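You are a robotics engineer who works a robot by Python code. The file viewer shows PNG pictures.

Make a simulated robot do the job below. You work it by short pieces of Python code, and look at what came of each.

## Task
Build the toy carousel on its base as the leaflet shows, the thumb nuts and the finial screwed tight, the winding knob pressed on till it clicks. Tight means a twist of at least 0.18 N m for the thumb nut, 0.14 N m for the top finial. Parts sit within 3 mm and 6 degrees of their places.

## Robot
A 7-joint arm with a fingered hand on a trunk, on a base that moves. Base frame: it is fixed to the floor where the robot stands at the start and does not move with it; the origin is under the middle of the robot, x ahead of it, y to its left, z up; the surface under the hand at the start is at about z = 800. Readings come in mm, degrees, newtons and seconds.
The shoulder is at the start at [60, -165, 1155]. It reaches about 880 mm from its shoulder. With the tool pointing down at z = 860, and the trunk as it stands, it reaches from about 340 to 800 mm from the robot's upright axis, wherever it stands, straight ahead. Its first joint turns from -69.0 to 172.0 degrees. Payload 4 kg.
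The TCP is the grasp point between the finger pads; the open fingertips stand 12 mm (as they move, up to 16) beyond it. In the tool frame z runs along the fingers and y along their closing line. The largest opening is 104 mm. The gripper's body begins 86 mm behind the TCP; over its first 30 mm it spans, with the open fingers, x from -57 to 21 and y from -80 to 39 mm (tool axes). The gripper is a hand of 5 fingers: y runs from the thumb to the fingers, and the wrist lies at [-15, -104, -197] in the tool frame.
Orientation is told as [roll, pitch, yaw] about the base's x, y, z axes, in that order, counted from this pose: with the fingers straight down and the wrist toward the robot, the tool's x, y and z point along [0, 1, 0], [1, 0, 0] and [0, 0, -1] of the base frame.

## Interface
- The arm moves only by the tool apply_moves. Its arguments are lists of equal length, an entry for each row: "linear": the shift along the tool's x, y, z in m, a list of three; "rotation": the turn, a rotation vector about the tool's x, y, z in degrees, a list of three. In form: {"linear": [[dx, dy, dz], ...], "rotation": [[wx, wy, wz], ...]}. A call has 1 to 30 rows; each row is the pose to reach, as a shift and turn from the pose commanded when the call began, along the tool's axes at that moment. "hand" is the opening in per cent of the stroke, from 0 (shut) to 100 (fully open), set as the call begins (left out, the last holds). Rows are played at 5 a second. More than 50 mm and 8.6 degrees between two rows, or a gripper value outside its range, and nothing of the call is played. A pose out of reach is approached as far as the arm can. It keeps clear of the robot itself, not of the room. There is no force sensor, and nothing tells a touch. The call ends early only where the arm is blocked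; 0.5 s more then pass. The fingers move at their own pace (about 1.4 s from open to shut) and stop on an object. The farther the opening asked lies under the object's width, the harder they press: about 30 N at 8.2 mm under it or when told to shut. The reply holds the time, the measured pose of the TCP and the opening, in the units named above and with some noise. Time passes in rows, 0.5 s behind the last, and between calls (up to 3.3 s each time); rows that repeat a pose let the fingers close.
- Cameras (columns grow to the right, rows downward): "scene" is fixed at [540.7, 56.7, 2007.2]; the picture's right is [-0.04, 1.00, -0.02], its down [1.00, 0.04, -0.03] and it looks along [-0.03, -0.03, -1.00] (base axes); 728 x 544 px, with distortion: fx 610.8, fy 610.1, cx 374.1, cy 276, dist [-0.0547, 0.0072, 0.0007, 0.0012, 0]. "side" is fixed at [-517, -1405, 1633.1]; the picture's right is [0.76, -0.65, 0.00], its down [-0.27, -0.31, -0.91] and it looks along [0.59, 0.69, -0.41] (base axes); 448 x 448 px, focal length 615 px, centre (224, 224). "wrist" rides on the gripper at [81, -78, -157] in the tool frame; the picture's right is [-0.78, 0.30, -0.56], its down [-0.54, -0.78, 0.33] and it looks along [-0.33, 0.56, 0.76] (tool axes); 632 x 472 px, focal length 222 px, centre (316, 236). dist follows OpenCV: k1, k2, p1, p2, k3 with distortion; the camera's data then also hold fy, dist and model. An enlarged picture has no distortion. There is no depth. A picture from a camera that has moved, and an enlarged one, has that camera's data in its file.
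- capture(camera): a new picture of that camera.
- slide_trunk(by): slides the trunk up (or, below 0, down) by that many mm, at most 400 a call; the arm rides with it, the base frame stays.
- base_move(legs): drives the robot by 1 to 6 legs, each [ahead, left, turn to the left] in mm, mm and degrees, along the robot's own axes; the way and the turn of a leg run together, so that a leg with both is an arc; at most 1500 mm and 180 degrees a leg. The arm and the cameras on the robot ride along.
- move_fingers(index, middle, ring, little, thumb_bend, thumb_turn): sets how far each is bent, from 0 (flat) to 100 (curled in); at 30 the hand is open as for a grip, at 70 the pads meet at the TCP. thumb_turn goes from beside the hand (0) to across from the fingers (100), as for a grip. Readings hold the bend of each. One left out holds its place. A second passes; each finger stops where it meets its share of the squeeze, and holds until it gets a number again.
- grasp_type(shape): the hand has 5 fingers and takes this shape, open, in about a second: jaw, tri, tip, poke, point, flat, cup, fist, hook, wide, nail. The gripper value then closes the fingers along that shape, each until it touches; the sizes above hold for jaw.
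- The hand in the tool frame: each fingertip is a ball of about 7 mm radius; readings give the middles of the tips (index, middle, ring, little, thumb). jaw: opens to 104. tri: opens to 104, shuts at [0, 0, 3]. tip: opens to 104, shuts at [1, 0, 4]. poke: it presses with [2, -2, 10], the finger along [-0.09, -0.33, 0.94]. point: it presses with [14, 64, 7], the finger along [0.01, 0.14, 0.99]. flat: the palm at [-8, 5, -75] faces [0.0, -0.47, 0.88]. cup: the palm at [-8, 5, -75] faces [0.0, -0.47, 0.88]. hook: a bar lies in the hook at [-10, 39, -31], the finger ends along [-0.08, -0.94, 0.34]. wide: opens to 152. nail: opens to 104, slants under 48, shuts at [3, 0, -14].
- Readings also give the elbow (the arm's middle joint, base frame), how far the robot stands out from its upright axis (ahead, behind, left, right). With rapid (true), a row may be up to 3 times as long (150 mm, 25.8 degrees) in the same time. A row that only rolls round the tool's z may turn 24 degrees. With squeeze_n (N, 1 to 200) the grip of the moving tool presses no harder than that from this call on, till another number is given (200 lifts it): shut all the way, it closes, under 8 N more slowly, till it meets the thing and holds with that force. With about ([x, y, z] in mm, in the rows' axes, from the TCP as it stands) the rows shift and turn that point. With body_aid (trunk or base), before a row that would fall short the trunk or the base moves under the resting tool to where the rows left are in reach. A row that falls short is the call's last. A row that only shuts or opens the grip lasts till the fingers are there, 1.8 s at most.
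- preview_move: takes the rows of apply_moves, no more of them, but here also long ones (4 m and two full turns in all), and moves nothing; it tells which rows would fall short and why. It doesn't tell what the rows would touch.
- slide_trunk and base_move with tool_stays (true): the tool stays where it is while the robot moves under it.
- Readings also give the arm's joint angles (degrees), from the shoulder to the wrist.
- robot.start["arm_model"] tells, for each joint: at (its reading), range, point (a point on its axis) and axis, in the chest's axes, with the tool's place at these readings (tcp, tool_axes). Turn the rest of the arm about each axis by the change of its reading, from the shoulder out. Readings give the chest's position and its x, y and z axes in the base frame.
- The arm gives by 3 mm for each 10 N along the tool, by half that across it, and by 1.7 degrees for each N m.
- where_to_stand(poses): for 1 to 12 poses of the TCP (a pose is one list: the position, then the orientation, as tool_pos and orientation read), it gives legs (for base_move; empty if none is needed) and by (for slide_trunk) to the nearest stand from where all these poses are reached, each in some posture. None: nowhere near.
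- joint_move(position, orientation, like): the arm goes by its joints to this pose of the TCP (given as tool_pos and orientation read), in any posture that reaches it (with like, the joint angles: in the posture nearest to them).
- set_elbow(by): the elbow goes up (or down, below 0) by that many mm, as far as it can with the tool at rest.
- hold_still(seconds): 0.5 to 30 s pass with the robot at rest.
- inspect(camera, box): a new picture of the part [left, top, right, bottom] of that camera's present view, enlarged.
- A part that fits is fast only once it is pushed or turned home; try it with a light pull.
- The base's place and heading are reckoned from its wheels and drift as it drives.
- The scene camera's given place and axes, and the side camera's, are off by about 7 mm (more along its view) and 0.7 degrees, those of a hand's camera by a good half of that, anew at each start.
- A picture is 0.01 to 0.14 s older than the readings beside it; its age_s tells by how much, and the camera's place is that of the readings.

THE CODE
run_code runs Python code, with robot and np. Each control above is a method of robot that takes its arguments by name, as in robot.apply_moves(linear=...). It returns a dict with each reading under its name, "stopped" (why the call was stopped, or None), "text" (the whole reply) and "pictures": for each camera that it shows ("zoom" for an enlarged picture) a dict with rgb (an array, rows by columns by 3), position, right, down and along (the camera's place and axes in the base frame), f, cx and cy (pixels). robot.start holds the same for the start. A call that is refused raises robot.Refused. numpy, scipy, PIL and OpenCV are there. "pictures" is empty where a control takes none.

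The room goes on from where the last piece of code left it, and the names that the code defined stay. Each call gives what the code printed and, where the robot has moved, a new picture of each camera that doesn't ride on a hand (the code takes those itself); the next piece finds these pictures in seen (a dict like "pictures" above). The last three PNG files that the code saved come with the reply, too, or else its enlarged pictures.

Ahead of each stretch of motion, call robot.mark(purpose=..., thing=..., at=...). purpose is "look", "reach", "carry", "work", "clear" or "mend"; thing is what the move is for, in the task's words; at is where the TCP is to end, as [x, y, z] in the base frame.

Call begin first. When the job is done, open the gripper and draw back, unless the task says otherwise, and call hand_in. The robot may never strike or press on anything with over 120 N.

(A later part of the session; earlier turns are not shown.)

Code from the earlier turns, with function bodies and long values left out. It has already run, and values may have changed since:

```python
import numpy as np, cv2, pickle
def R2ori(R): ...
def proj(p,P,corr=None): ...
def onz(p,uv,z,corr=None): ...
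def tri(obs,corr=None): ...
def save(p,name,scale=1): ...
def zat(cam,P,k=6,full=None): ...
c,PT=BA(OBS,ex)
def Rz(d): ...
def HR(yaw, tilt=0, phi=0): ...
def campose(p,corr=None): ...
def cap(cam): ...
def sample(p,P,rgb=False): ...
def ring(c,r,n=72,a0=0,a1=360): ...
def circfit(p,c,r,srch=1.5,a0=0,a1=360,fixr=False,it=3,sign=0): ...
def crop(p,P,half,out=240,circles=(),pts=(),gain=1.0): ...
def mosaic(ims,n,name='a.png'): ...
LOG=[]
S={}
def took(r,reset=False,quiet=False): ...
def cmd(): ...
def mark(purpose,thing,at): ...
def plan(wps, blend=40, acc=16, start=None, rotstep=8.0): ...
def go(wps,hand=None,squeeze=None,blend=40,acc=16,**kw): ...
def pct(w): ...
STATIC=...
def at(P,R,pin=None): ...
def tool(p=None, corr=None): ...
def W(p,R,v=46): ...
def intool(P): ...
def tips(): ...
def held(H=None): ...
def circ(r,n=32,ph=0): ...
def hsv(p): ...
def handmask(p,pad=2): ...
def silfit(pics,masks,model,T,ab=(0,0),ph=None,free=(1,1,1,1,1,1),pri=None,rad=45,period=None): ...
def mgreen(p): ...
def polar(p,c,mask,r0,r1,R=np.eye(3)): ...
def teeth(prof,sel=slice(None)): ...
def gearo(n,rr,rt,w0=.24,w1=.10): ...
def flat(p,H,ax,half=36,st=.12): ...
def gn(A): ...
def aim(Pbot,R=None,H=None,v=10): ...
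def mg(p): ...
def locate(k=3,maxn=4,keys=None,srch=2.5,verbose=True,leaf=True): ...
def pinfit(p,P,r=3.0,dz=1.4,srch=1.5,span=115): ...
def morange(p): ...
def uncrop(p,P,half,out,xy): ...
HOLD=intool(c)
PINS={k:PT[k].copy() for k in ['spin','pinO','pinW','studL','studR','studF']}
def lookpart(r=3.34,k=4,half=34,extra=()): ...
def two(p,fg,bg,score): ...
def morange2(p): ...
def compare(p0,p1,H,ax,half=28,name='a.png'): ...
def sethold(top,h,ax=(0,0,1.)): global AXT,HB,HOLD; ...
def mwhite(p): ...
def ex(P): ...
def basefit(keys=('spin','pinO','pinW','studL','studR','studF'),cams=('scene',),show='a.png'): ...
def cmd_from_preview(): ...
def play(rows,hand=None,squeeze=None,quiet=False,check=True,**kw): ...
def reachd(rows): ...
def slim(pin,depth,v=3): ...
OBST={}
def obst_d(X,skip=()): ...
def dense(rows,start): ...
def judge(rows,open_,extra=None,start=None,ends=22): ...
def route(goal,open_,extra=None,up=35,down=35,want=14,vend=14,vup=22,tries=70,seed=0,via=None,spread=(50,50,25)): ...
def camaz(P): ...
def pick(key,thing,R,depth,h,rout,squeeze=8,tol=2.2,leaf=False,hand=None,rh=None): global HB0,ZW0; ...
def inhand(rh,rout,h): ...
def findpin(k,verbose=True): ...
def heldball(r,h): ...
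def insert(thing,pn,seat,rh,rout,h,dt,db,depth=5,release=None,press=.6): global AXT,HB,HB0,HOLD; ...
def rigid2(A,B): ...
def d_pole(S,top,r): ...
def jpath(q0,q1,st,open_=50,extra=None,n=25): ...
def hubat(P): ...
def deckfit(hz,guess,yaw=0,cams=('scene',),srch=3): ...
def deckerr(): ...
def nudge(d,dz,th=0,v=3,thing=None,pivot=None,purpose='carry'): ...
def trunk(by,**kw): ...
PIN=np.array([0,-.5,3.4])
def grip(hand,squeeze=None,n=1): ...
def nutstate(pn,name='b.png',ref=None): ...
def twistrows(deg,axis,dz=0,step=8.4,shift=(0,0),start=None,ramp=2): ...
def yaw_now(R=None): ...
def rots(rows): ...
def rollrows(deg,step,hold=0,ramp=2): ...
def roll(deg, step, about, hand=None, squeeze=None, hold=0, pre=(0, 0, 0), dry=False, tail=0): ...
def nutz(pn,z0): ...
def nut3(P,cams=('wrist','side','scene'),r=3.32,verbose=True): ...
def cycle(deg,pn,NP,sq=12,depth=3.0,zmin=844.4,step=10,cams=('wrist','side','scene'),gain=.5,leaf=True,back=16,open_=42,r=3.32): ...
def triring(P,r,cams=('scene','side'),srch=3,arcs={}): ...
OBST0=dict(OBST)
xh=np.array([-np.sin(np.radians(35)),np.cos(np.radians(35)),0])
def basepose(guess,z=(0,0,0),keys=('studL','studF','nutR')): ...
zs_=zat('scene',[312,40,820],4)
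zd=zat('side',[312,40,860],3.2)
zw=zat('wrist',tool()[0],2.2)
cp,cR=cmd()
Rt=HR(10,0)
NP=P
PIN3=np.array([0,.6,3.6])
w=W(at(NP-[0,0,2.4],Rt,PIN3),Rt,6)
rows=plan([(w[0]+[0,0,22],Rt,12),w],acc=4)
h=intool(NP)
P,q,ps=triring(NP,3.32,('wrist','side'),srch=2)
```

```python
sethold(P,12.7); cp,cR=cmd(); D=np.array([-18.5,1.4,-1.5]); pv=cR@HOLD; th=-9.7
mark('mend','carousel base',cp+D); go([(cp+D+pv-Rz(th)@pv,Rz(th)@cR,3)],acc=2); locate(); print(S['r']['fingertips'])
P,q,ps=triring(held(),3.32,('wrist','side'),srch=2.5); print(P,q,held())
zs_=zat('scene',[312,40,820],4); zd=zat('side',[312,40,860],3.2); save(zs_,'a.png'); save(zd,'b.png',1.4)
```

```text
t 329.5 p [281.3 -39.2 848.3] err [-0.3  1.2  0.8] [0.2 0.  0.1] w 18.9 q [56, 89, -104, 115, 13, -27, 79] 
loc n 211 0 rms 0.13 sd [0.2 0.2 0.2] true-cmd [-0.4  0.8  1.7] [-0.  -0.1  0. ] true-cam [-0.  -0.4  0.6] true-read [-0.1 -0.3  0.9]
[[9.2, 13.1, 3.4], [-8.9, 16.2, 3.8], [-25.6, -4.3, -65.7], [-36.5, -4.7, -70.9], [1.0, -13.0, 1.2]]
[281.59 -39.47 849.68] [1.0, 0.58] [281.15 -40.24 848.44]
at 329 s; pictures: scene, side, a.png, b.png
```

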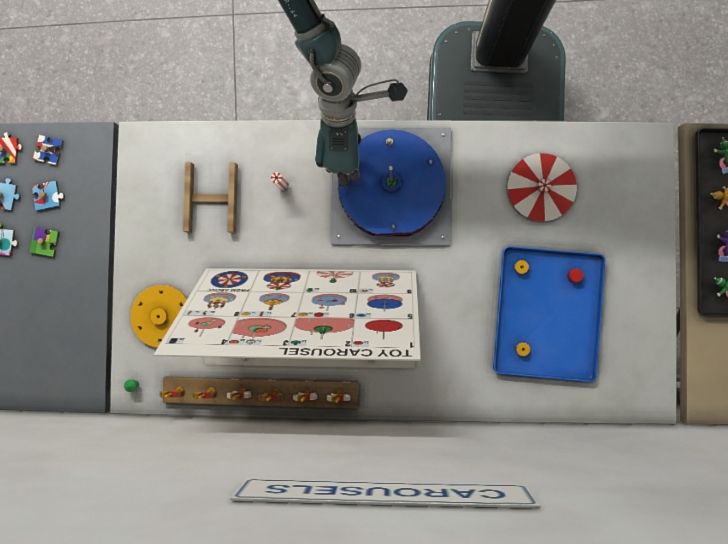

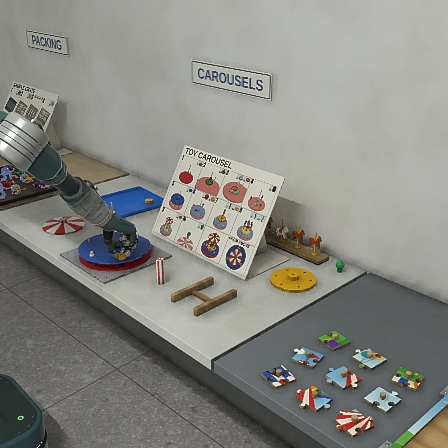

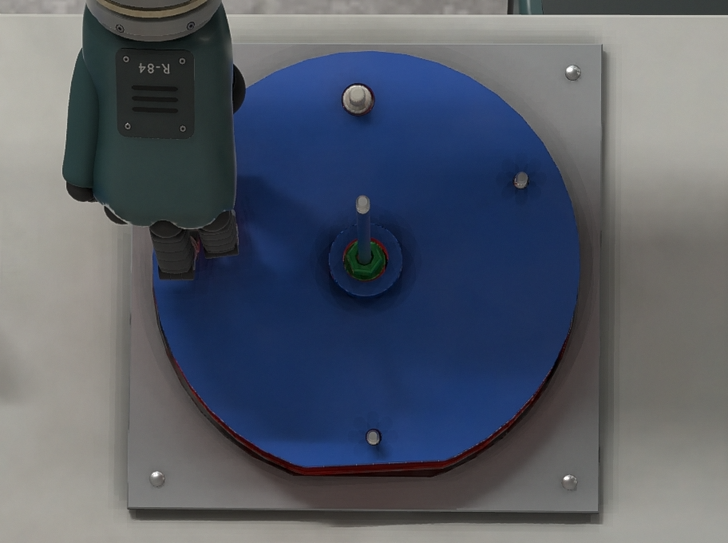

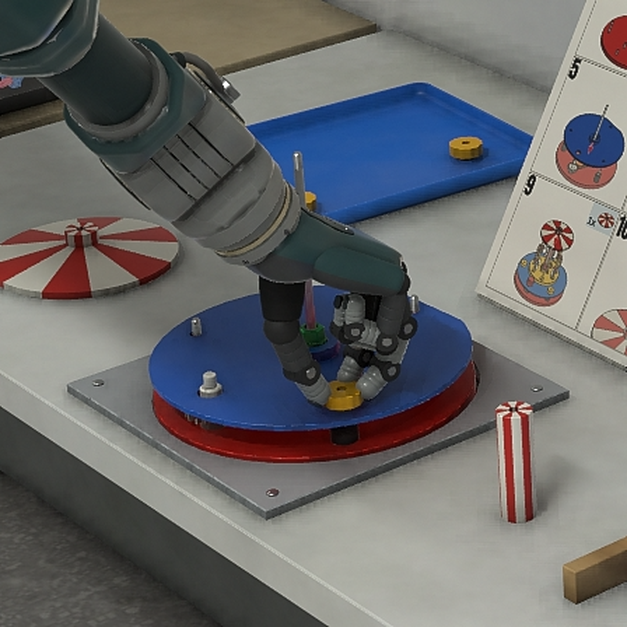

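```python
def pintri(P,cams=('scene','side')):
    P=np.array(P,float); ims=[]
    for it in range(2):
        obs=[]
        for c_ in cams:
            p=zat(c_,P,6)
            if c_=='side':
                g=np.linspace(-7,7,57); t,R=campose(p); e=R[:,0]*[1,1,0]; e/=np.linalg.norm(e); zz=np.linspace(7,-7,57)
                im=sample(p,P+g[None,:,None]*e+zz[:,None,None]*[0,0,1],rgb=True).astype(float)+4; m=(im[...,0]/im.max(2)>.72)
                rowsn=m.sum(1)*.25; top=np.argmax(rowsn>2.5); sel=m[top+6:top+20]; x=(sel*g).sum()/max(sel.sum(),1); c=P+x*e+[0,0,zz[top]-.8]
            else: c,q=pinfit(p,P,2.9,2,srch=2.5)
            obs.append((p,proj(p,c)))
        P=tri(obs)
    return P,[crop(p,P,9,150,circles=[(P,1.9)],gain=1.3) for p,_ in obs]
ims=[]; CP={}
for k,uv,uv2 in(('studL',(521,178),(196,319)),('studF',(373,436),(415,297)),('spin',(363,202),(297,154))):
    P0=tri([(zs_,np.array(uv,float)),(zd,np.array(uv2)/1.4)])
    if k!='spin': P0,im=pintri(P0); ims+=im
    CP[k]=P0; print(k,P0,P0-PINS[k])
P0=tri([(zs_,np.array((358,96.))),(zd,np.array((209,376))/1.4)]); print('white',P0,P0-[230.5,36.1,847.3],'nut',P-[278.3,-40.1,846.5])
mosaic(ims,4,'a.png'); Q=np.array([240,0,812.]); save(crop(zat('side',Q,4),Q+[40,10,0],110,640,gain=1.3),'b.png')
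```

```text
studL [268.59 114.78 855.57] [-2.96 -1.14 11.25]
studF [397.65  49.28 855.99] [ 0.7   6.28 11.47]
spin [311.07  40.64 973.29] [-0.02  1.11 -0.4 ]
white [230.96  32.75 844.73] [ 0.46 -3.35 -2.57] nut [3.29 0.63 3.18]
at 329 s; pictures: a.png, b.png
```

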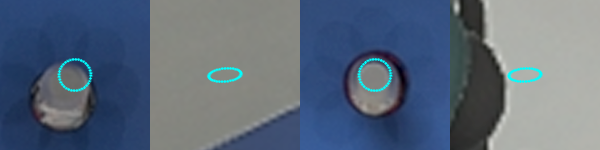

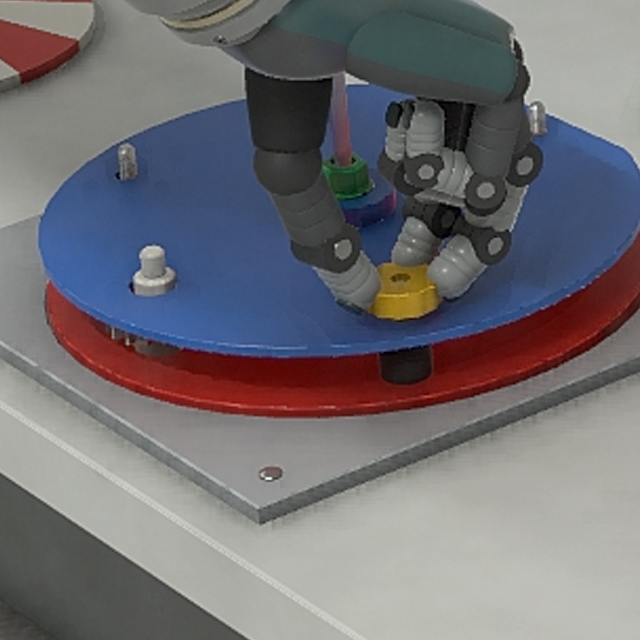

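```python
import inspect as I
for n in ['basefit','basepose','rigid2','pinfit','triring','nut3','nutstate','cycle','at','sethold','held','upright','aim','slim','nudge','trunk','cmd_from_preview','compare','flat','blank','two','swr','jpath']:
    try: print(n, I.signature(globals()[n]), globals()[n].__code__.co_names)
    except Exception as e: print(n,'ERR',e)
print(PINS); print({k:np.round(v,1) for k,v in PT.items()}); print(STATIC); print(OBST); print(OBST0); print(PIN,PIN3)
a=zat('side',np.array([311,40,860.]),3.5); b=zat('scene',np.array([311,40,833.]),4.5); w=cap('wrist')
save(a,'a.png',2); save(b,'b.png',1.3); save(w,'c.png',1.5)
```

```text
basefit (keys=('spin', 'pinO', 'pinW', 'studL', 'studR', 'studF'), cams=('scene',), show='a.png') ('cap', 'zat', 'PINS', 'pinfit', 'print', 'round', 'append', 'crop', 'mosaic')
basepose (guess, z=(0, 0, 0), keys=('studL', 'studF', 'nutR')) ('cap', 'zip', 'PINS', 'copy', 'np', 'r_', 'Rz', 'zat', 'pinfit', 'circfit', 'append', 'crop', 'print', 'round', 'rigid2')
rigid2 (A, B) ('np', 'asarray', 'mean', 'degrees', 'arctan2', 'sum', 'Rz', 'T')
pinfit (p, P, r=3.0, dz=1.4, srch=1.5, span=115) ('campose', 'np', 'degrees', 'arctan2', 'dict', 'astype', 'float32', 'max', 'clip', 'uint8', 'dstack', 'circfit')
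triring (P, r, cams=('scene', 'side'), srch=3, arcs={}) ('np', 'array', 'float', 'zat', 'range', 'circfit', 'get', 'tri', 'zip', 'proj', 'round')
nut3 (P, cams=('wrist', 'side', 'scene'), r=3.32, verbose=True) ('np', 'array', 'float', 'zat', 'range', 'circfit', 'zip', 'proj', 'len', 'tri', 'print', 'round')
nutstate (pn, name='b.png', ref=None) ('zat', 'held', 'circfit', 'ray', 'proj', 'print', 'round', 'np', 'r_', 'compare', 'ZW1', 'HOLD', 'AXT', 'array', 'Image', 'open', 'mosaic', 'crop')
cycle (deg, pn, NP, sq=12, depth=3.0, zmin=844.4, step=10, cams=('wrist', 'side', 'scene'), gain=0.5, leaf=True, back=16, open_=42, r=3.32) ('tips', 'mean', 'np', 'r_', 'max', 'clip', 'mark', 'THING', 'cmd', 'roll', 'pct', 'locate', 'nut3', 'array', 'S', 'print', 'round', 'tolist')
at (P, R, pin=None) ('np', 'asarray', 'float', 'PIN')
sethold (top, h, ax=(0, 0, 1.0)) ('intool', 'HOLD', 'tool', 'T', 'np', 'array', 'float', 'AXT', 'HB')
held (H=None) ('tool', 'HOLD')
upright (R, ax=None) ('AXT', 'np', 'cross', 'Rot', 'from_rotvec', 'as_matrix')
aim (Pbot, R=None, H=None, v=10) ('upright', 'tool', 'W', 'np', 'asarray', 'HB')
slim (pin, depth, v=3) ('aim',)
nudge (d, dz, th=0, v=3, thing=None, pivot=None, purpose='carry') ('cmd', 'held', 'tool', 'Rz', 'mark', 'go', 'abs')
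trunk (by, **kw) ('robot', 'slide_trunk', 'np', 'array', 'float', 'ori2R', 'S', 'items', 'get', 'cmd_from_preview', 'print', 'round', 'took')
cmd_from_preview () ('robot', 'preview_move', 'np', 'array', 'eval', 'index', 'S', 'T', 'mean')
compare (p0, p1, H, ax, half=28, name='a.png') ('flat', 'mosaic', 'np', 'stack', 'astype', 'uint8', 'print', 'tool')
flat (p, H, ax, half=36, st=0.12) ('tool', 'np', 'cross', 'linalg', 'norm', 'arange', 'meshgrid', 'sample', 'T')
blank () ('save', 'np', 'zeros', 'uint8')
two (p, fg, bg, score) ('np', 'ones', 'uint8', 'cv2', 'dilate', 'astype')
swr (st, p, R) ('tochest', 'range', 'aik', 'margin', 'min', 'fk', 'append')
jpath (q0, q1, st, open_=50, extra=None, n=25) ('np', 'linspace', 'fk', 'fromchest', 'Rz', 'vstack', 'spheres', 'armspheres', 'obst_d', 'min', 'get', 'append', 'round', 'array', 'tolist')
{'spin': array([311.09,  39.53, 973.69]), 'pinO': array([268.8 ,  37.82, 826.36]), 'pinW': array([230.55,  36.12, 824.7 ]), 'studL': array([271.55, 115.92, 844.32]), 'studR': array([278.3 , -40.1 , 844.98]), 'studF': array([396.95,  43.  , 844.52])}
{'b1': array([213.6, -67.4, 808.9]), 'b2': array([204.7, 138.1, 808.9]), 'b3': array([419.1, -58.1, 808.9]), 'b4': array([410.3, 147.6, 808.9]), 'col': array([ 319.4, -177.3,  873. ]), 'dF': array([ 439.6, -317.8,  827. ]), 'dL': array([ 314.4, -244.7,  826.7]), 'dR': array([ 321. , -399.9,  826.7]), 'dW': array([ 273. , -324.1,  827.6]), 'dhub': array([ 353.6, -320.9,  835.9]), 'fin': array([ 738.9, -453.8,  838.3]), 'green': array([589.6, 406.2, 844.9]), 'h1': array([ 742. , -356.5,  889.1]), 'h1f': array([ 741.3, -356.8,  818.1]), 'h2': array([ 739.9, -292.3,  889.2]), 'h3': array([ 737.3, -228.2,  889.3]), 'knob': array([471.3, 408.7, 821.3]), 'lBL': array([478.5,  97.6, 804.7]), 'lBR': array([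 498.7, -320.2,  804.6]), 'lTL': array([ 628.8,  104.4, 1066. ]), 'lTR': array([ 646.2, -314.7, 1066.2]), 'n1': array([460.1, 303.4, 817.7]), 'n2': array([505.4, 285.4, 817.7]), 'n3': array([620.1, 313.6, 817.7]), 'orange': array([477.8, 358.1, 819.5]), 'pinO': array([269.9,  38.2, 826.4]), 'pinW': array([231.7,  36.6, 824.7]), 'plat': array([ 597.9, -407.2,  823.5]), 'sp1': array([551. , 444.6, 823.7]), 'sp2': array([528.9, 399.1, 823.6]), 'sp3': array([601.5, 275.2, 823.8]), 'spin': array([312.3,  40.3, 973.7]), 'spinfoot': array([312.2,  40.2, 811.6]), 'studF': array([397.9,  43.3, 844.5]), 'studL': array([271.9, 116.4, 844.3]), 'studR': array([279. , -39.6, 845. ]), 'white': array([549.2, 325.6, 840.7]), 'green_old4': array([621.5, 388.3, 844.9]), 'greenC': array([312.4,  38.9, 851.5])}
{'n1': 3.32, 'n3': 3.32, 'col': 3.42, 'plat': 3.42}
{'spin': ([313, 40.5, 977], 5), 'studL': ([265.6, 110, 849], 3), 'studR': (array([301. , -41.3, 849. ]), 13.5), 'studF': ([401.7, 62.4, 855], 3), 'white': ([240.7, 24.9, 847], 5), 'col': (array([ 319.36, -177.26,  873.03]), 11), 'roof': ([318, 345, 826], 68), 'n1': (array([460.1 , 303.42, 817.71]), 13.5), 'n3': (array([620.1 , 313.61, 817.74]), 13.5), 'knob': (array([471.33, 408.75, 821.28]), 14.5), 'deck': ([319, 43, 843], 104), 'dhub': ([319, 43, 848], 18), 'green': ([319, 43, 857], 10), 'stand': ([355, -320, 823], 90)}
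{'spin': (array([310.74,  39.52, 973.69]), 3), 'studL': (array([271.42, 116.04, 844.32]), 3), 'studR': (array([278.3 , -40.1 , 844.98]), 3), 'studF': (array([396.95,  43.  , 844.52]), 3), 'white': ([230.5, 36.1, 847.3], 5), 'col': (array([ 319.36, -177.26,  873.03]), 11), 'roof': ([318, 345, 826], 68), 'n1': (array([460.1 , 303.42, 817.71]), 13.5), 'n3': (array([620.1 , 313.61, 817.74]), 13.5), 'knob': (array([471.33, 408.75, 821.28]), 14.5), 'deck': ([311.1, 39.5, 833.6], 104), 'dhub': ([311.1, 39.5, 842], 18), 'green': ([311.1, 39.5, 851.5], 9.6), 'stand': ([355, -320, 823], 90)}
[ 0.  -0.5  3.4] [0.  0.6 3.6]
at 329 s; pictures: a.png, b.png, c.png
```

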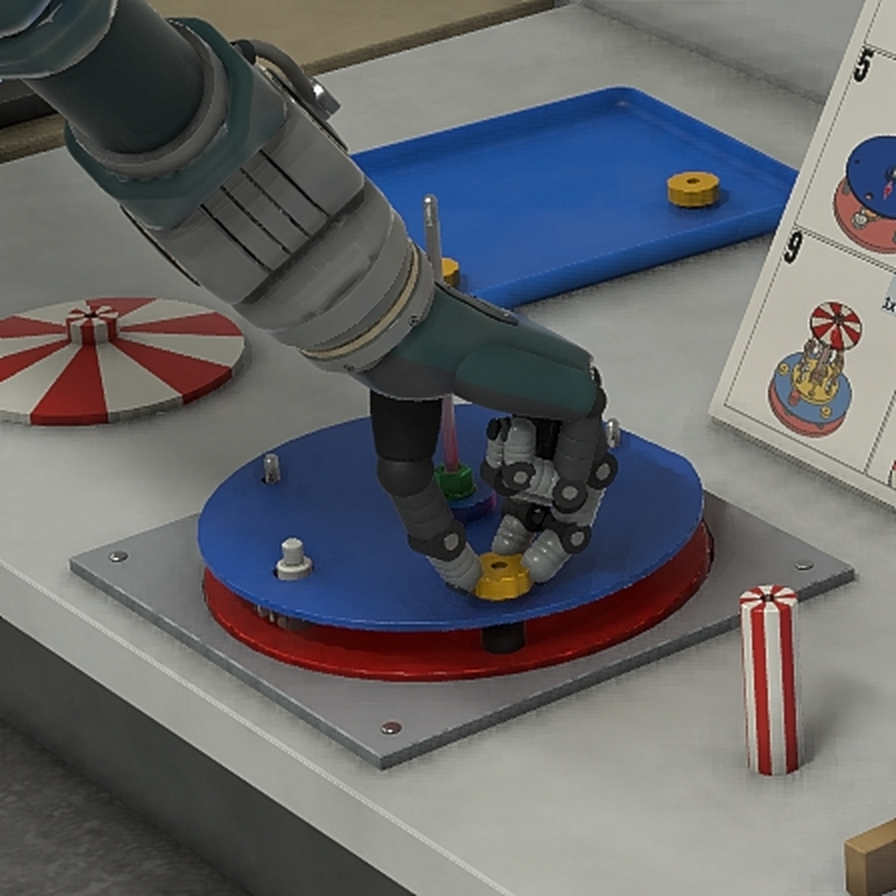

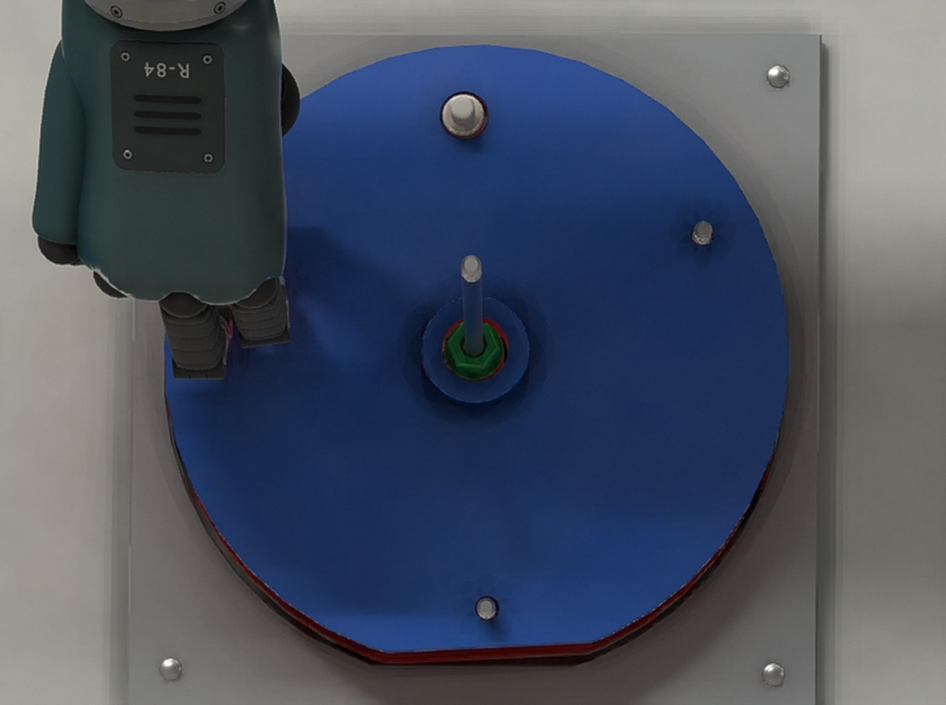

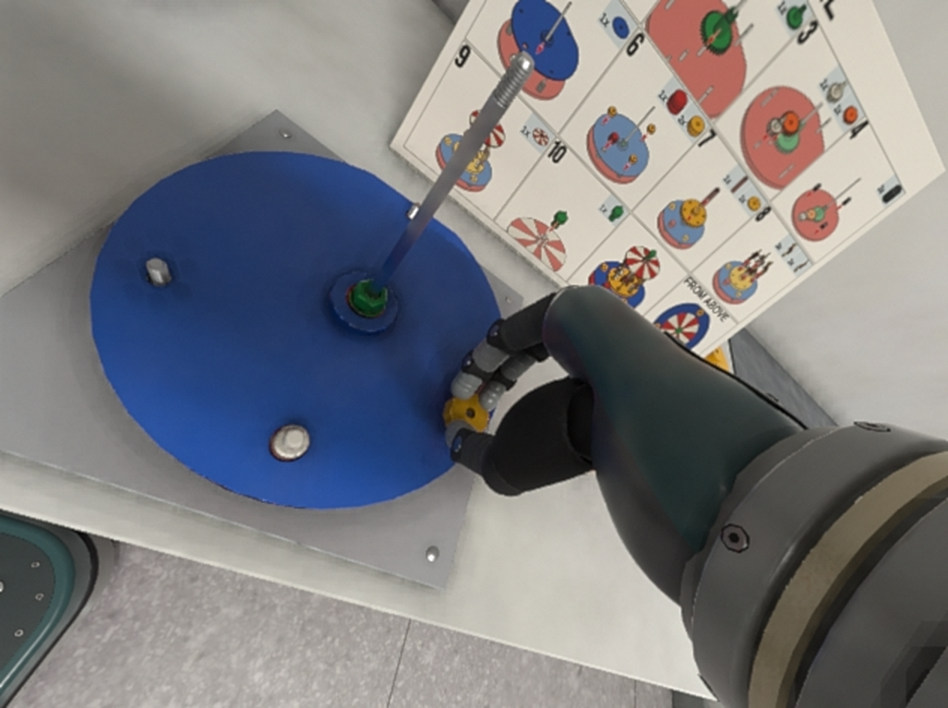

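```python
z1=zat('scene',np.array([400,40,812.]),6); z2=zat('side',np.array([350,-40,815.]),6); z3=zat('side',np.array([230,30,815.]),6); z4=zat('wrist',np.array([240,90,815.]),3)
g=lambda p,k=1.8:(255*(p['rgb']/255.)**(1/k)).astype(np.uint8)
save(g(z1,2.0),'a.png',1.5); mosaic([cv2.resize(g(z2),None,fx=1.6,fy=1.6,interpolation=cv2.INTER_CUBIC),cv2.resize(g(z3),None,fx=1.6,fy=1.6,interpolation=cv2.INTER_CUBIC)],2,'b.png'); save(g(z4),'c.png',1.5)
print(S['r'])
```

```text
{'stopped': None, 'text': "t: 329.5\ntool_pos: [282.7, -44.0, 848.3]\norientation: [0.2, 0.0, 0.1]\ngrip_width: 18.9\nshape: tri\nbend: [66.0, 63.0, 100.0, 100.0, 62.0, 100.0]\nfingertips: [[9.2, 13.1, 3.4], [-8.9, 16.2, 3.8], [-25.6, -4.3, -65.7], [-36.5, -4.7, -70.9], [1.0, -13.0, 1.2]]\njoint angles: [56.4, 88.7, -103.8, 114.6, 12.6, -26.6, 79.0]\nelbow: [-22.5, -177.1, 1265.9]\njoints allow a turn about the tool's z of: [130.0, -10.0]\ntrunk travel left (down, up): [-780.0, 130.0]\nrobot x, y, heading: [-103.7, 323.8, 0.1]\nstands out: [441.0, 240.0, 240.0, 574.0]\nchest position: [-102.7, 321.8, 1285.1]\nchest axes: [[1.0, 0.0023, -0.0011], [-0.0022, 1.0, 0.0039], [0.0011, -0.0039, 1.0]]", 't': 329.5, 'tool_pos': [282.7, -44.0, 848.3], 'orientation': [0.2, 0.0, 0.1], 'grip_width': 18.9, 'shape': 'tri', 'bend': [66.0, 63.0, 100.0, 100.0, 62.0, 100.0], 'fingertips': [[9.2, 13.1, 3.4], [-8.9, 16.2, 3.8], [-25.6, -4.3, -65.7], [-36.5, -4.7, -70.9], [1.0, -13.0, 1.2]], 'joint angles': [56.4, 88.7, -103.8, 114.6, 12.6, -26.6, 79.0], 'elbow': [-22.5, -177.1, 1265.9], "joints allow a turn about the tool's z of": [130.0, -10.0], 'trunk travel left (down, up)': [-780.0, 130.0], 'robot x, y, heading': [-103.7, 323.8, 0.1], 'stands out': [441.0, 240.0, 240.0, 574.0], 'chest position': [-102.7, 321.8, 1285.1],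 'chest axes': [[1.0, 0.0023, -0.0011], [-0.0022, 1.0, 0.0039], [0.0011, -0.0039, 1.0]]}
at 329 s; pictures: a.png, b.png, c.png
```

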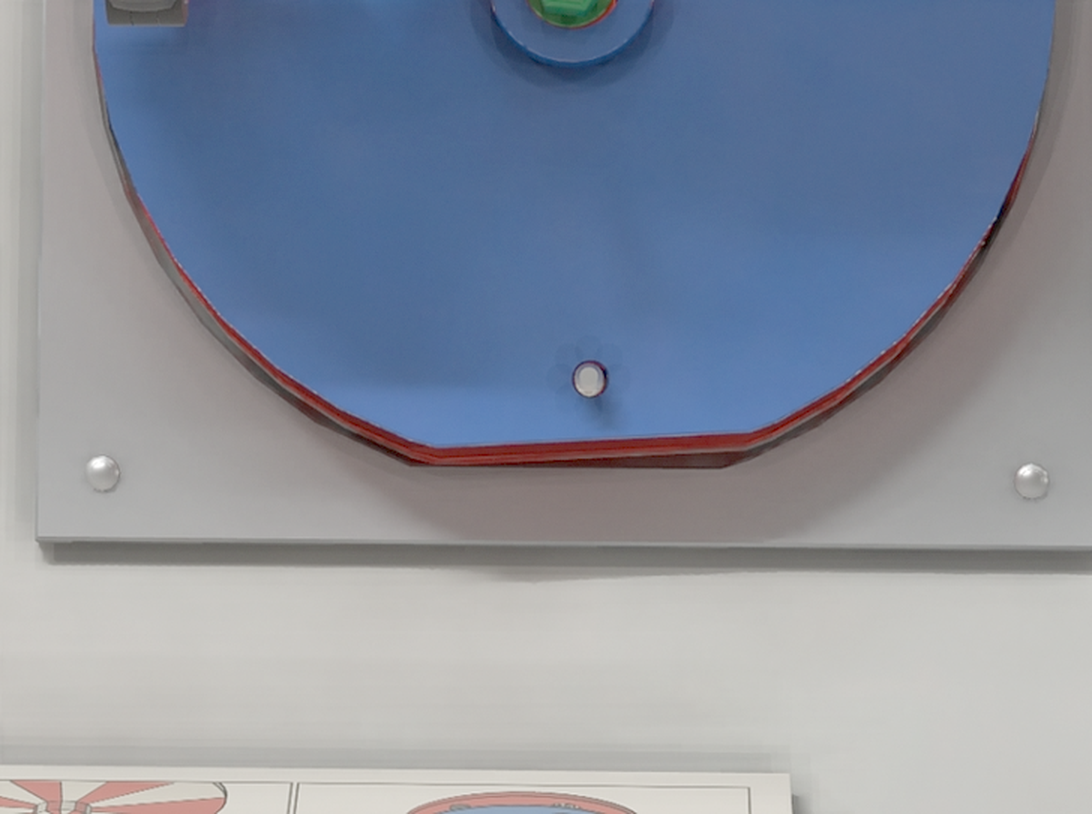

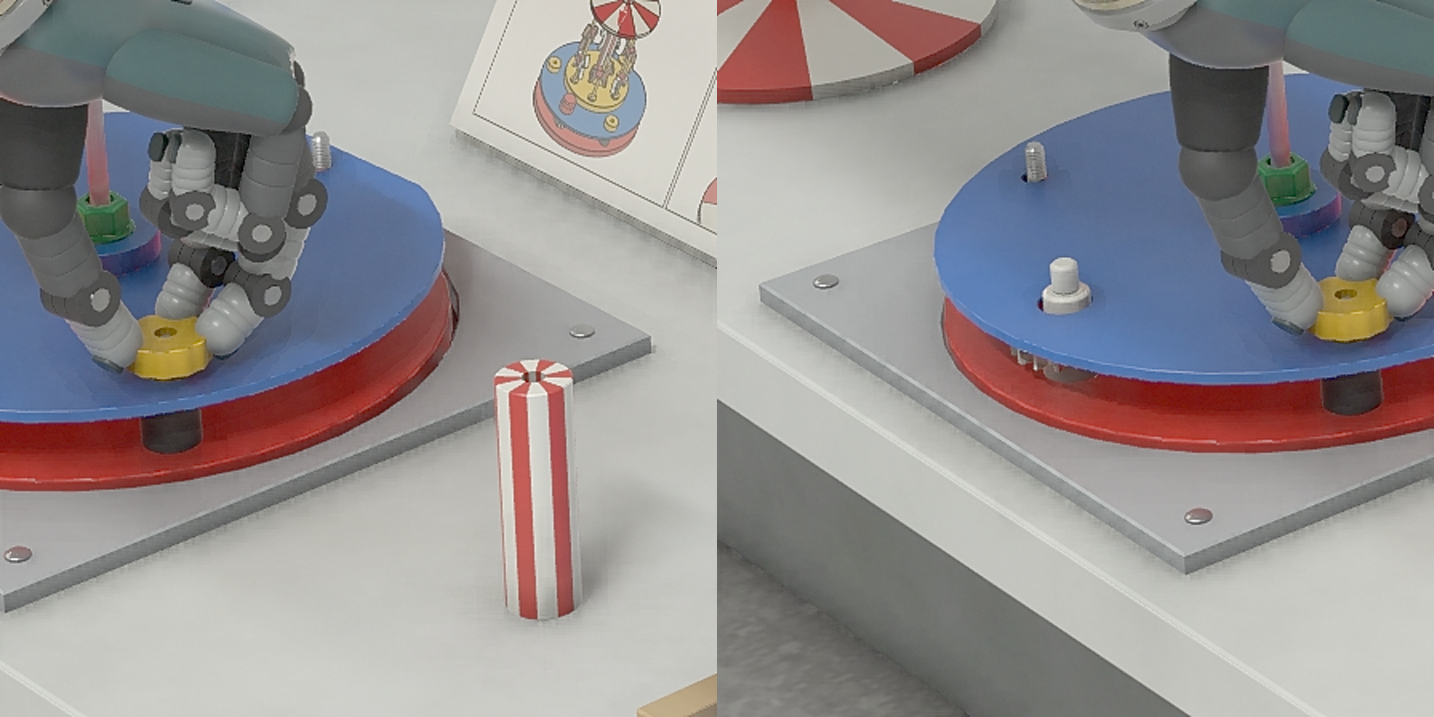

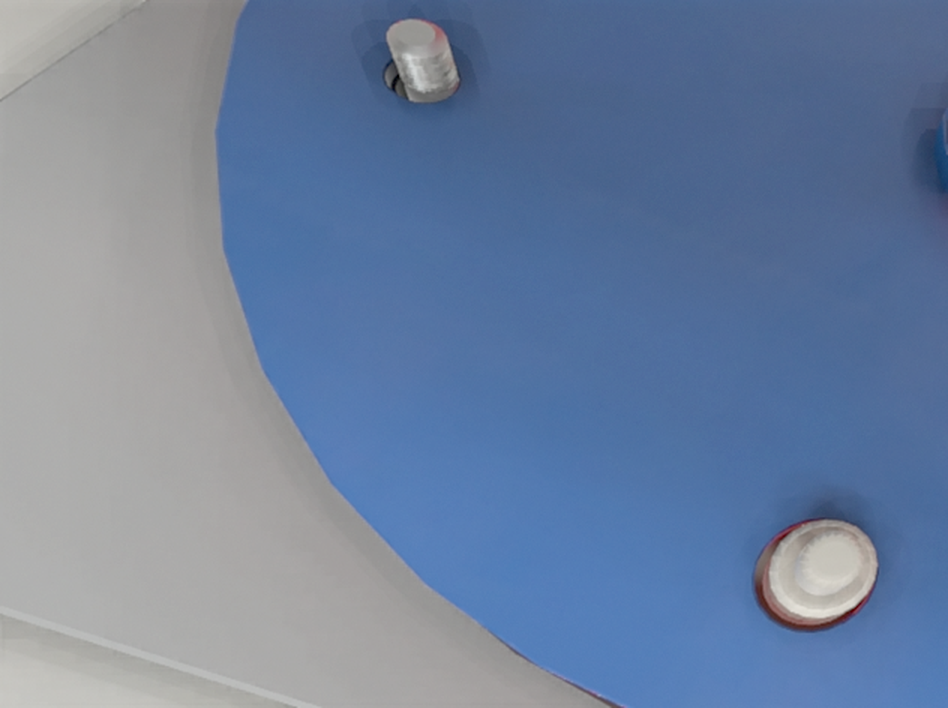

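```python
C=np.array([311.1,40.6,0]); th=3.3
def home2now(P): P=np.asarray(P,float); return C+Rz(th)@(P-[311.1,39.5,0])
ims=[]
for k in ['studL','studF','spin']:
    P=home2now(PINS[k])
    for cam in ['side','scene','wrist']:
        p=zat(cam,P,6); ims.append(crop(p,P,12,240,circles=[(P,2.5)],gain=1.4))
P=home2now([230.55,36.1,847.3])
for cam in ['side','scene','wrist']:
    p=zat(cam,P,6); ims.append(crop(p,P,12,240,circles=[(P,3.5)],gain=1.4))
mosaic(ims,6,'a.png')
p=zat('side',np.array([311,40,825.]),5)
im=crop(p,np.array([311,40,822.]),120,1200,gain=1.3)
t,R=campose(p); s=p['f']/((np.array([311,40,822.])-t)@R)[2]; c=proj(p,np.array([311,40,822.])); k=1200/(240*s)
for z,col in((833.6,(255,255,0)),(811.6,(0,255,0))):
    for q in (proj(p,ring([311.1,40.6,z],104,120))-c)*k+600: cv2.circle(im,(int(q[0]),int(q[1])),1,col,-1)
save(im[250:950],'b.png')
```

```text
at 329 s; pictures: a.png, b.png
```

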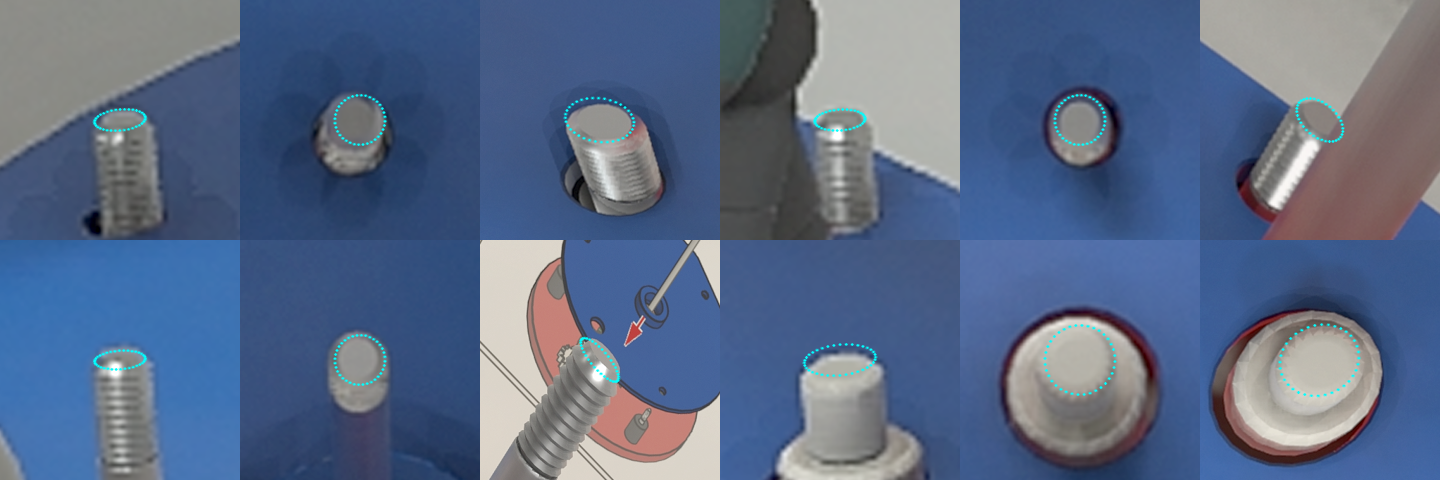

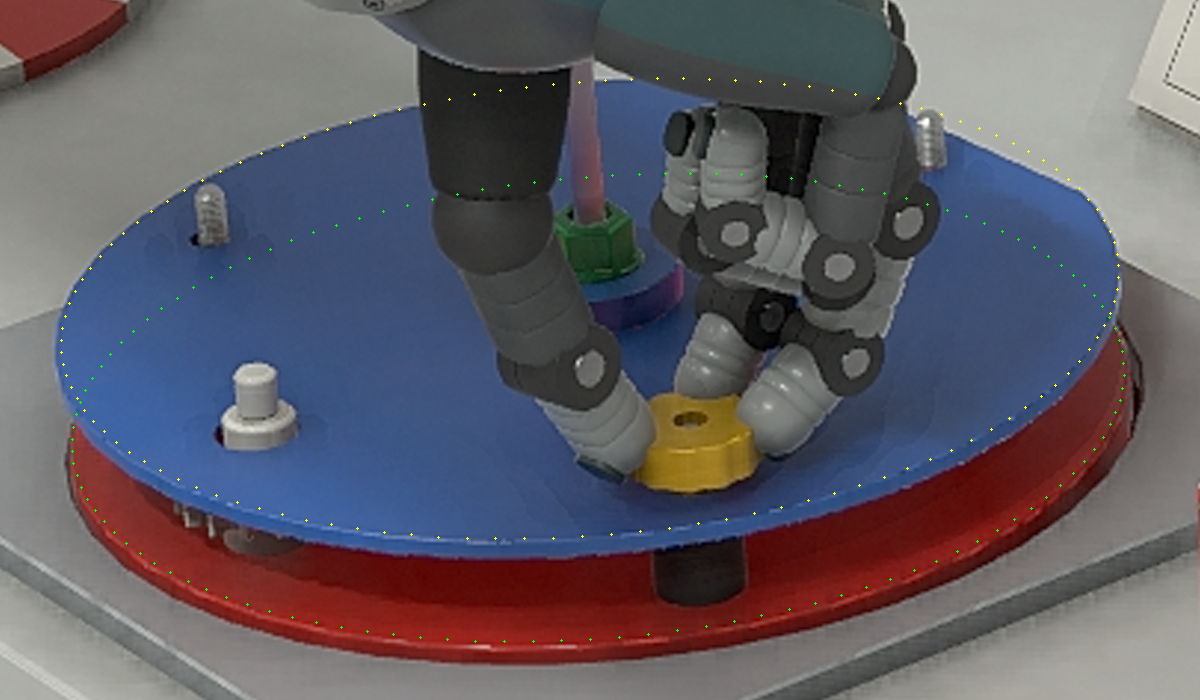

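```python
print(locate())
P0=home2now([278.3,-40.1,846.5]); print(P0)
zw=zat('wrist',P0,6); zs=zat('side',P0,6)
cw,_,qw=circfit(zw,P0,3.32,2.5,fixr=True,it=4); cs,_,qs=circfit(zs,P0,3.32,2.5,fixr=True,it=4)
NPR=tri([(zw,proj(zw,cw)),(zs,proj(zs,cs))]); print(cw,qw,cs,qs,'nut',NPR.round(1),'in tool',intool(NPR).round(1))
print(tips().round(1)); print(tool()[0],cmd()[0])
mosaic([crop(zw,P0,22,600,circles=[(NPR,3.32),(NPR,13.2)],gain=1.5),crop(zs,P0,22,600,circles=[(NPR,3.32),(NPR,13.2)],gain=1.5)],2)
r=robot.capture(camera='scene'); print({k:v for k,v in r.items() if k not in('pictures',)})
```

```text
loc n 228 0 rms 0.12 sd [0.2 0.2 0.2] true-cmd [-0.4  0.9  1.8] [-0. -0.  0.] true-cam [-0.  -0.4  0.6] true-read [-0.1 -0.3  1. ]
{}
[282.94 -40.76 846.5 ]
[283.03 -40.95 846.5 ] 1.0 [283.14 -40.51 846.5 ] 0.8 nut [282.9 -40.9 846.7] in tool [-1.3  1.7  2.6]
[[294.2 -30.2 845.9]
 [297.4 -48.3 845.5]
 [277.  -65.1 915. ]
 [276.6 -76.  920.2]
 [268.2 -38.6 848. ]]
[281.19 -39.52 849.26] [281.55 -40.4  847.49]
{'stopped': None, 'text': 'taken', 'taken': ''}
at 329 s; pictures: a.png
```

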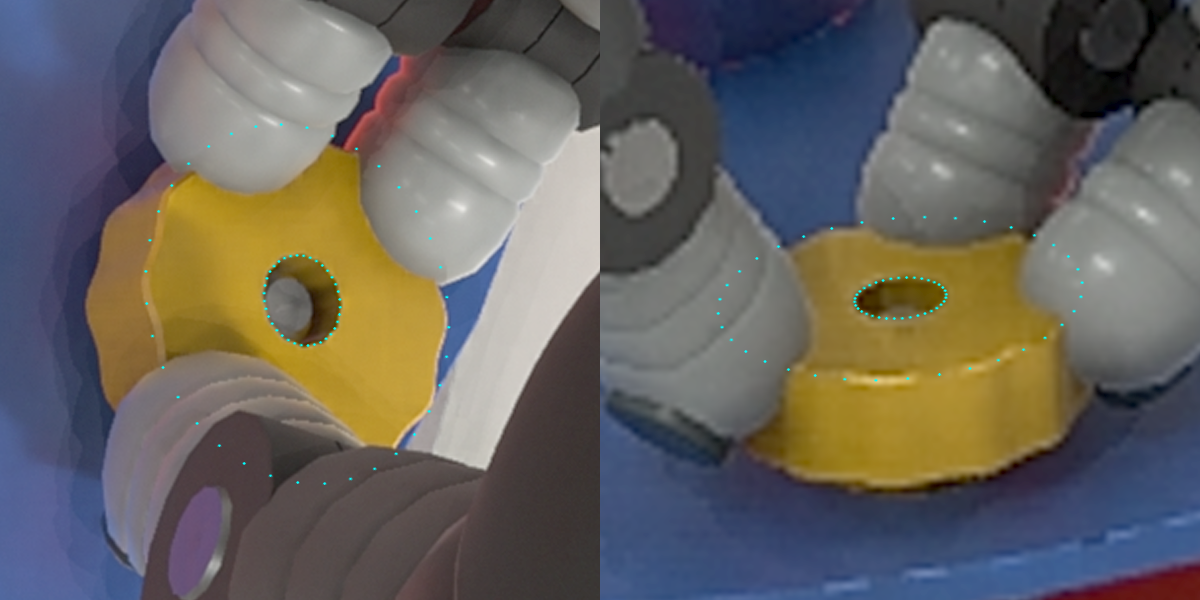

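```python
for i,l in enumerate(LOG[-70:]):
    r=l['r']; f=np.array(r['fingertips']); tr=l.get('true')
    print(len(LOG)-70+i,r['t'],r['shape'],r['grip_width'],f[0].tolist(),f[1].tolist() if r['shape']=='tri' else '',f[4].tolist(),'cmdz %.1f'%l['cmd'][0][2],'z %.1f'%r['tool_pos'][2],'tz %.1f'%tr[0][2] if tr else '','yaw',r['orientation'][2],'cy %.1f'%R2ori(l['cmd'][1])[2])
```

```text
37 80.9 tip 13.0 [1.0, 12.3, 3.5]  [0.3, -14.4, 2.6] cmdz 822.1 z 822.4 tz 823.3 yaw -2.5 cy -2.3
38 84.2 tip 12.4 [1.0, 12.3, 3.5]  [0.7, -14.4, 3.8] cmdz 868.6 z 869.0 tz 870.2 yaw 21.2 cy 21.6
39 85.5 tip 12.0 [1.0, 12.3, 3.5]  [0.7, -14.4, 3.8] cmdz 856.6 z 856.8 tz 856.9 yaw 21.2 cy 21.6
40 87.0 tip 11.8 [1.1, 10.6, 3.0]  [0.5, -12.9, 2.4] cmdz 828.1 z 828.7 tz 828.2 yaw 21.2 cy 21.6
41 88.5 tip 31.9 [0.6, 23.3, 4.1]  [0.2, -24.1, 3.3] cmdz 828.1 z 828.8  yaw 21.3 cy 21.6
42 91.8 tip 31.8 [0.6, 23.3, 4.1]  [0.2, -24.1, 3.3] cmdz 845.6 z 846.0 tz 846.0 yaw 9.5 cy 9.7
43 93.3 tip 31.8 [0.6, 23.3, 4.1]  [0.2, -24.1, 3.3] cmdz 822.1 z 821.6 tz 821.7 yaw 9.5 cy 9.7
44 94.8 tip 13.2 [0.8, 11.9, 4.1]  [0.3, -14.5, 3.9] cmdz 822.1 z 821.1 tz 821.1 yaw 9.5 cy 9.7
45 99.4 tip 12.8 [0.8, 11.9, 4.1]  [0.3, -14.5, 3.9] cmdz 866.7 z 867.2 tz 868.0 yaw -0.4 cy -0.4
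46 100.4 tip 12.8 [0.8, 11.9, 4.1]  [0.3, -14.5, 3.9] cmdz 855.1 z 857.1 tz 856.5 yaw -0.5 cy -0.4
47 102.1 tip 11.0 [0.5, 11.7, 4.2]  [0.9, -15.2, 2.8] cmdz 825.4 z 826.1 tz 827.1 yaw -0.5 cy -0.4
48 103.8 tip 31.2 [-0.3, 24.2, 4.3]  [-0.3, -23.9, 3.1] cmdz 825.4 z 825.7  yaw -0.5 cy -0.4
49 107.4 tip 47.7 [0.2, 31.2, 3.8]  [-0.5, -32.4, 2.5] cmdz 858.2 z 859.4 tz 860.2 yaw -22.6 cy -22.3
50 108.7 tip 47.9 [0.2, 31.2, 3.8]  [-0.5, -32.4, 2.5] cmdz 834.9 z 838.3 tz 839.6 yaw -22.5 cy -22.3
51 109.2 tip 47.9 [0.2, 31.2, 3.8]  [-0.5, -32.4, 2.5] cmdz 834.9 z 838.2 tz 839.5 yaw -22.5 cy -22.3
52 110.0 tip 50.5 [0.0, 31.2, 3.9]  [1.5, -34.3, 1.8] cmdz 831.4 z 836.7 tz 838.7 yaw -22.7 cy -22.3
53 110.9 tip 47.5 [0.0, 31.2, 3.9]  [-1.4, -32.4, 3.0] cmdz 834.9 z 838.9  yaw -22.6 cy -22.3
54 111.6 tip 41.5 [0.1, 27.9, 3.9]  [-0.5, -25.9, 3.5] cmdz 834.9 z 839.1 tz 839.4 yaw -22.7 cy -22.3
55 112.9 tip 24.8 [1.3, 12.5, 1.9]  [0.8, -19.7, 1.5] cmdz 838.3 z 842.0 tz 842.5 yaw -22.6 cy -22.3
56 114.0 tip 50.0 [0.5, 31.6, 4.2]  [-0.1, -32.8, 3.4] cmdz 841.3 z 842.3 tz 843.6 yaw -22.6 cy -22.3
57 114.9 tip 49.1 [1.2, 31.1, 4.1]  [0.5, -32.6, 4.7] cmdz 835.1 z 838.2 tz 839.5 yaw -22.6 cy -22.3
58 117.3 tip 25.3 [-0.2, 20.4, 4.6]  [1.5, -20.6, 3.2] cmdz 835.1 z 838.5 tz 839.9 yaw -22.6 cy -22.3
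59 118.4 tip 20.9 [1.5, 15.2, 2.7]  [-0.4, -15.0, 1.7] cmdz 844.1 z 846.0 tz 846.8 yaw -22.6 cy -22.3
60 126.6 tip 47.5 [0.0, 31.7, 4.0]  [0.2, -32.8, 2.6] cmdz 856.4 z 857.1 tz 858.2 yaw 80.4 cy 80.7
61 128.2 tip 47.5 [0.0, 31.7, 4.0]  [0.2, -32.8, 2.6] cmdz 834.1 z 836.5 tz 836.6 yaw 80.4 cy 80.7
62 128.7 tip 47.5 [0.0, 31.7, 4.0]  [0.2, -32.8, 2.6] cmdz 832.5 z 834.2  yaw 80.3 cy 80.7
63 130.6 tip 29.0 [-0.1, 21.2, 3.7]  [0.0, -22.8, 3.2] cmdz 832.5 z 834.0 tz 835.6 yaw 80.3 cy 80.7
64 132.1 tip 29.0 [-0.1, 21.2, 3.7]  [-0.3, -21.5, 2.7] cmdz 843.5 z 844.5 tz 846.4 yaw 80.3 cy 80.7
65 137.4 tip 28.1 [-0.1, 21.2, 3.7]  [-0.3, -21.5, 2.7] cmdz 1002.0 z 1001.5 tz 1003.2 yaw 80.5 cy 80.7
66 140.3 tip 28.1 [-0.1, 21.2, 3.7]  [-1.5, -21.9, 3.0] cmdz 867.7 z 867.8 tz 868.8 yaw 77.3 cy 77.3
67 141.5 tip 28.1 [-0.1, 21.2, 3.7]  [-1.5, -21.9, 3.0] cmdz 857.7 z 858.4 tz 858.6 yaw 76.2 cy 76.6
68 142.5 tip 27.8 [-0.1, 21.2, 3.7]  [-0.1, -21.6, 3.4] cmdz 851.2 z 851.6 tz 852.3 yaw 76.4 cy 76.8
69 143.6 tip 27.8 [-0.1, 21.2, 3.7]  [-0.1, -21.6, 3.4] cmdz 840.6 z 842.4 tz 842.7 yaw 76.9 cy 77.1
70 145.1 tip 47.7 [0.0, 32.2, 4.1]  [0.2, -31.2, 2.0] cmdz 840.6 z 842.4  yaw 76.8 cy 77.1
71 147.3 tip 45.9 [0.3, 30.4, 3.9]  [0.2, -31.2, 2.0] cmdz 975.6 z 975.7  yaw 77.0 cy 77.1
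72 150.6 tip 38.8 [-0.4, 26.2, 4.4]  [0.0, -28.4, 2.5] cmdz 839.4 z 840.2 tz 840.2 yaw 19.4 cy 19.7
73 152.8 tip 38.8 [-0.4, 26.2, 4.4]  [0.0, -28.4, 2.5] cmdz 839.4 z 840.3 tz 840.4 yaw 19.4 cy 19.7
74 154.3 tip 38.8 [-0.4, 26.2, 4.4]  [0.0, -28.4, 2.5] cmdz 817.9 z 817.5 tz 818.5 yaw 7.4 cy 7.7
75 155.8 tip 21.4 [0.9, 16.7, 4.2]  [-0.4, -17.8, 3.4] cmdz 817.9 z 817.2 tz 818.2 yaw 7.4 cy 7.7
76 159.4 tip 20.7 [0.1, 17.1, 4.0]  [0.8, -18.2, 2.3] cmdz 862.0 z 860.5 tz 861.6 yaw 69.2 cy 69.4
77 160.5 tip 20.7 [0.1, 17.1, 4.0]  [-1.1, -18.5, 2.9] cmdz 855.6 z 855.5 tz 856.6 yaw 69.1 cy 69.4
78 161.7 tip 20.7 [0.1, 17.1, 4.0]  [0.1, -18.0, 2.4] cmdz 855.2 z 854.5 tz 855.8 yaw 69.1 cy 69.4
79 162.5 tip 20.7 [0.1, 17.1, 4.0]  [0.1, -18.0, 2.4] cmdz 852.2 z 852.9 tz 854.0 yaw 69.1 cy 69.4
80 167.1 tip 20.7 [1.1, 17.4, 4.3]  [-0.3, -17.1, 2.9] cmdz 851.6 z 853.0 tz 853.2 yaw -80.6 cy -80.6
81 173.3 tip 43.3 [0.0, 28.7, 3.6]  [-0.4, -30.2, 3.1] cmdz 851.9 z 852.7  yaw 159.5 cy 159.4
82 181.3 tip 19.4 [1.0, 16.5, 4.5]  [1.1, -17.8, 3.4] cmdz 851.3 z 852.1 tz 852.6 yaw -80.9 cy -80.6
83 187.6 tip 41.8 [-0.1, 29.6, 3.4]  [0.5, -29.8, 3.0] cmdz 849.8 z 849.6  yaw 159.3 cy 159.4
84 195.4 tip 19.1 [0.4, 15.1, 3.8]  [-0.9, -19.5, 3.2] cmdz 849.6 z 849.9 tz 850.3 yaw -80.7 cy -80.6
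85 201.4 tip 41.8 [0.7, 27.8, 3.9]  [-0.4, -28.9, 2.9] cmdz 849.2 z 849.6  yaw 159.4 cy 159.4
86 209.3 tip 24.7 [1.1, 17.6, 3.0]  [0.5, -17.8, 2.1] cmdz 849.0 z 850.1 tz 850.4 yaw -81.1 cy -80.6
87 215.7 tip 43.3 [-0.5, 28.3, 3.9]  [-0.8, -28.9, 3.5] cmdz 847.0 z 847.8  yaw 159.5 cy 159.4
88 223.7 tip 20.5 [1.0, 17.1, 4.2]  [-0.1, -18.1, 2.9] cmdz 846.8 z 847.9 tz 848.2 yaw -80.8 cy -80.6
89 229.9 tip 40.4 [0.1, 28.8, 4.6]  [-0.1, -28.9, 3.2] cmdz 847.1 z 846.1  yaw 159.3 cy 159.4
90 237.3 tip 19.6 [0.4, 15.4, 3.4]  [-1.2, -19.0, 1.4] cmdz 846.9 z 846.2 tz 847.7 yaw -80.8 cy -80.6
91 243.5 tip 42.5 [-0.1, 28.4, 4.2]  [0.5, -30.1, 2.1] cmdz 845.9 z 845.6  yaw 159.4 cy 159.4
92 251.5 tip 18.9 [1.9, 16.1, 4.5]  [0.5, -17.9, 3.4] cmdz 845.7 z 846.6 tz 847.1 yaw -81.0 cy -80.6
93 257.9 tip 40.3 [0.0, 27.8, 4.3]  [0.6, -29.5, 2.1] cmdz 846.6 z 847.1  yaw 159.1 cy 159.4
94 265.6 tip 2.9 [3.2, 2.9, 3.0]  [2.3, -11.7, 3.4] cmdz 846.4 z 848.3 tz 849.1 yaw -80.7 cy -80.6
95 271.0 tip 43.7 [0.5, 29.1, 4.1]  [1.0, -28.3, 2.9] cmdz 844.4 z 846.2  yaw 159.0 cy 159.4
96 280.4 tip 0.0 [2.5, 3.7, 3.8]  [-2.3, -3.4, 2.9] cmdz 844.2 z 844.1 tz 844.7 yaw -80.9 cy -80.6
97 302.3 tip 0.0 [2.5, 3.7, 3.8]  [-2.3, -3.4, 2.9] cmdz 904.2 z 904.8 tz 905.7 yaw -80.8 cy -80.6
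98 313.2 tip 34.8 [0.7, 23.6, 4.1]  [0.0, -25.3, 2.9] cmdz 886.1 z 886.0 tz 887.1 yaw 34.7 cy 34.7
99 314.6 tip 21.3 [0.2, 18.3, 3.5]  [0.7, -19.0, 3.1] cmdz 884.1 z 885.7 tz 885.4 yaw 34.5 cy 34.7
100 316.1 tip 2.2 [3.2, 8.2, 4.2]  [0.0, -8.1, 3.1] cmdz 884.1 z 883.6 tz 884.2 yaw 34.6 cy 34.7
101 318.2 tip 2.1 [1.9, 1.7, 1.6]  [0.9, -3.7, 2.6] cmdz 882.1 z 881.1 tz 882.1 yaw 33.1 cy 33.2
102 322.0 tip 32.4 [0.5, 23.8, 5.7]  [-0.2, -23.6, 2.7] cmdz 900.0 z 901.2  yaw 9.3 cy 9.7
103 322.9 tri 95.5 [7.9, 58.3, 3.5] [-8.2, 53.3, 3.7] [0.3, -58.8, 1.9] cmdz 900.0 z 901.1 tz 901.3 yaw 9.4 cy 9.7
104 325.0 tri 41.3 [9.6, 28.5, 4.3] [-9.0, 27.3, 3.4] [-0.5, -28.8, 3.1] cmdz 849.0 z 848.8 tz 850.0 yaw 9.4 cy 9.7
105 327.2 tri 19.0 [9.6, 14.4, 4.4] [-8.9, 16.2, 3.8] [-0.2, -18.2, 3.3] cmdz 849.0 z 848.6 tz 849.8 yaw 9.4 cy 9.7
106 329.5 tri 18.9 [9.2, 13.1, 3.4] [-8.9, 16.2, 3.8] [1.0, -13.0, 1.2] cmdz 847.5 z 848.3 tz 849.3 yaw 0.1 cy -0.0
at 329 s; pictures: none, as the robot has not moved
```

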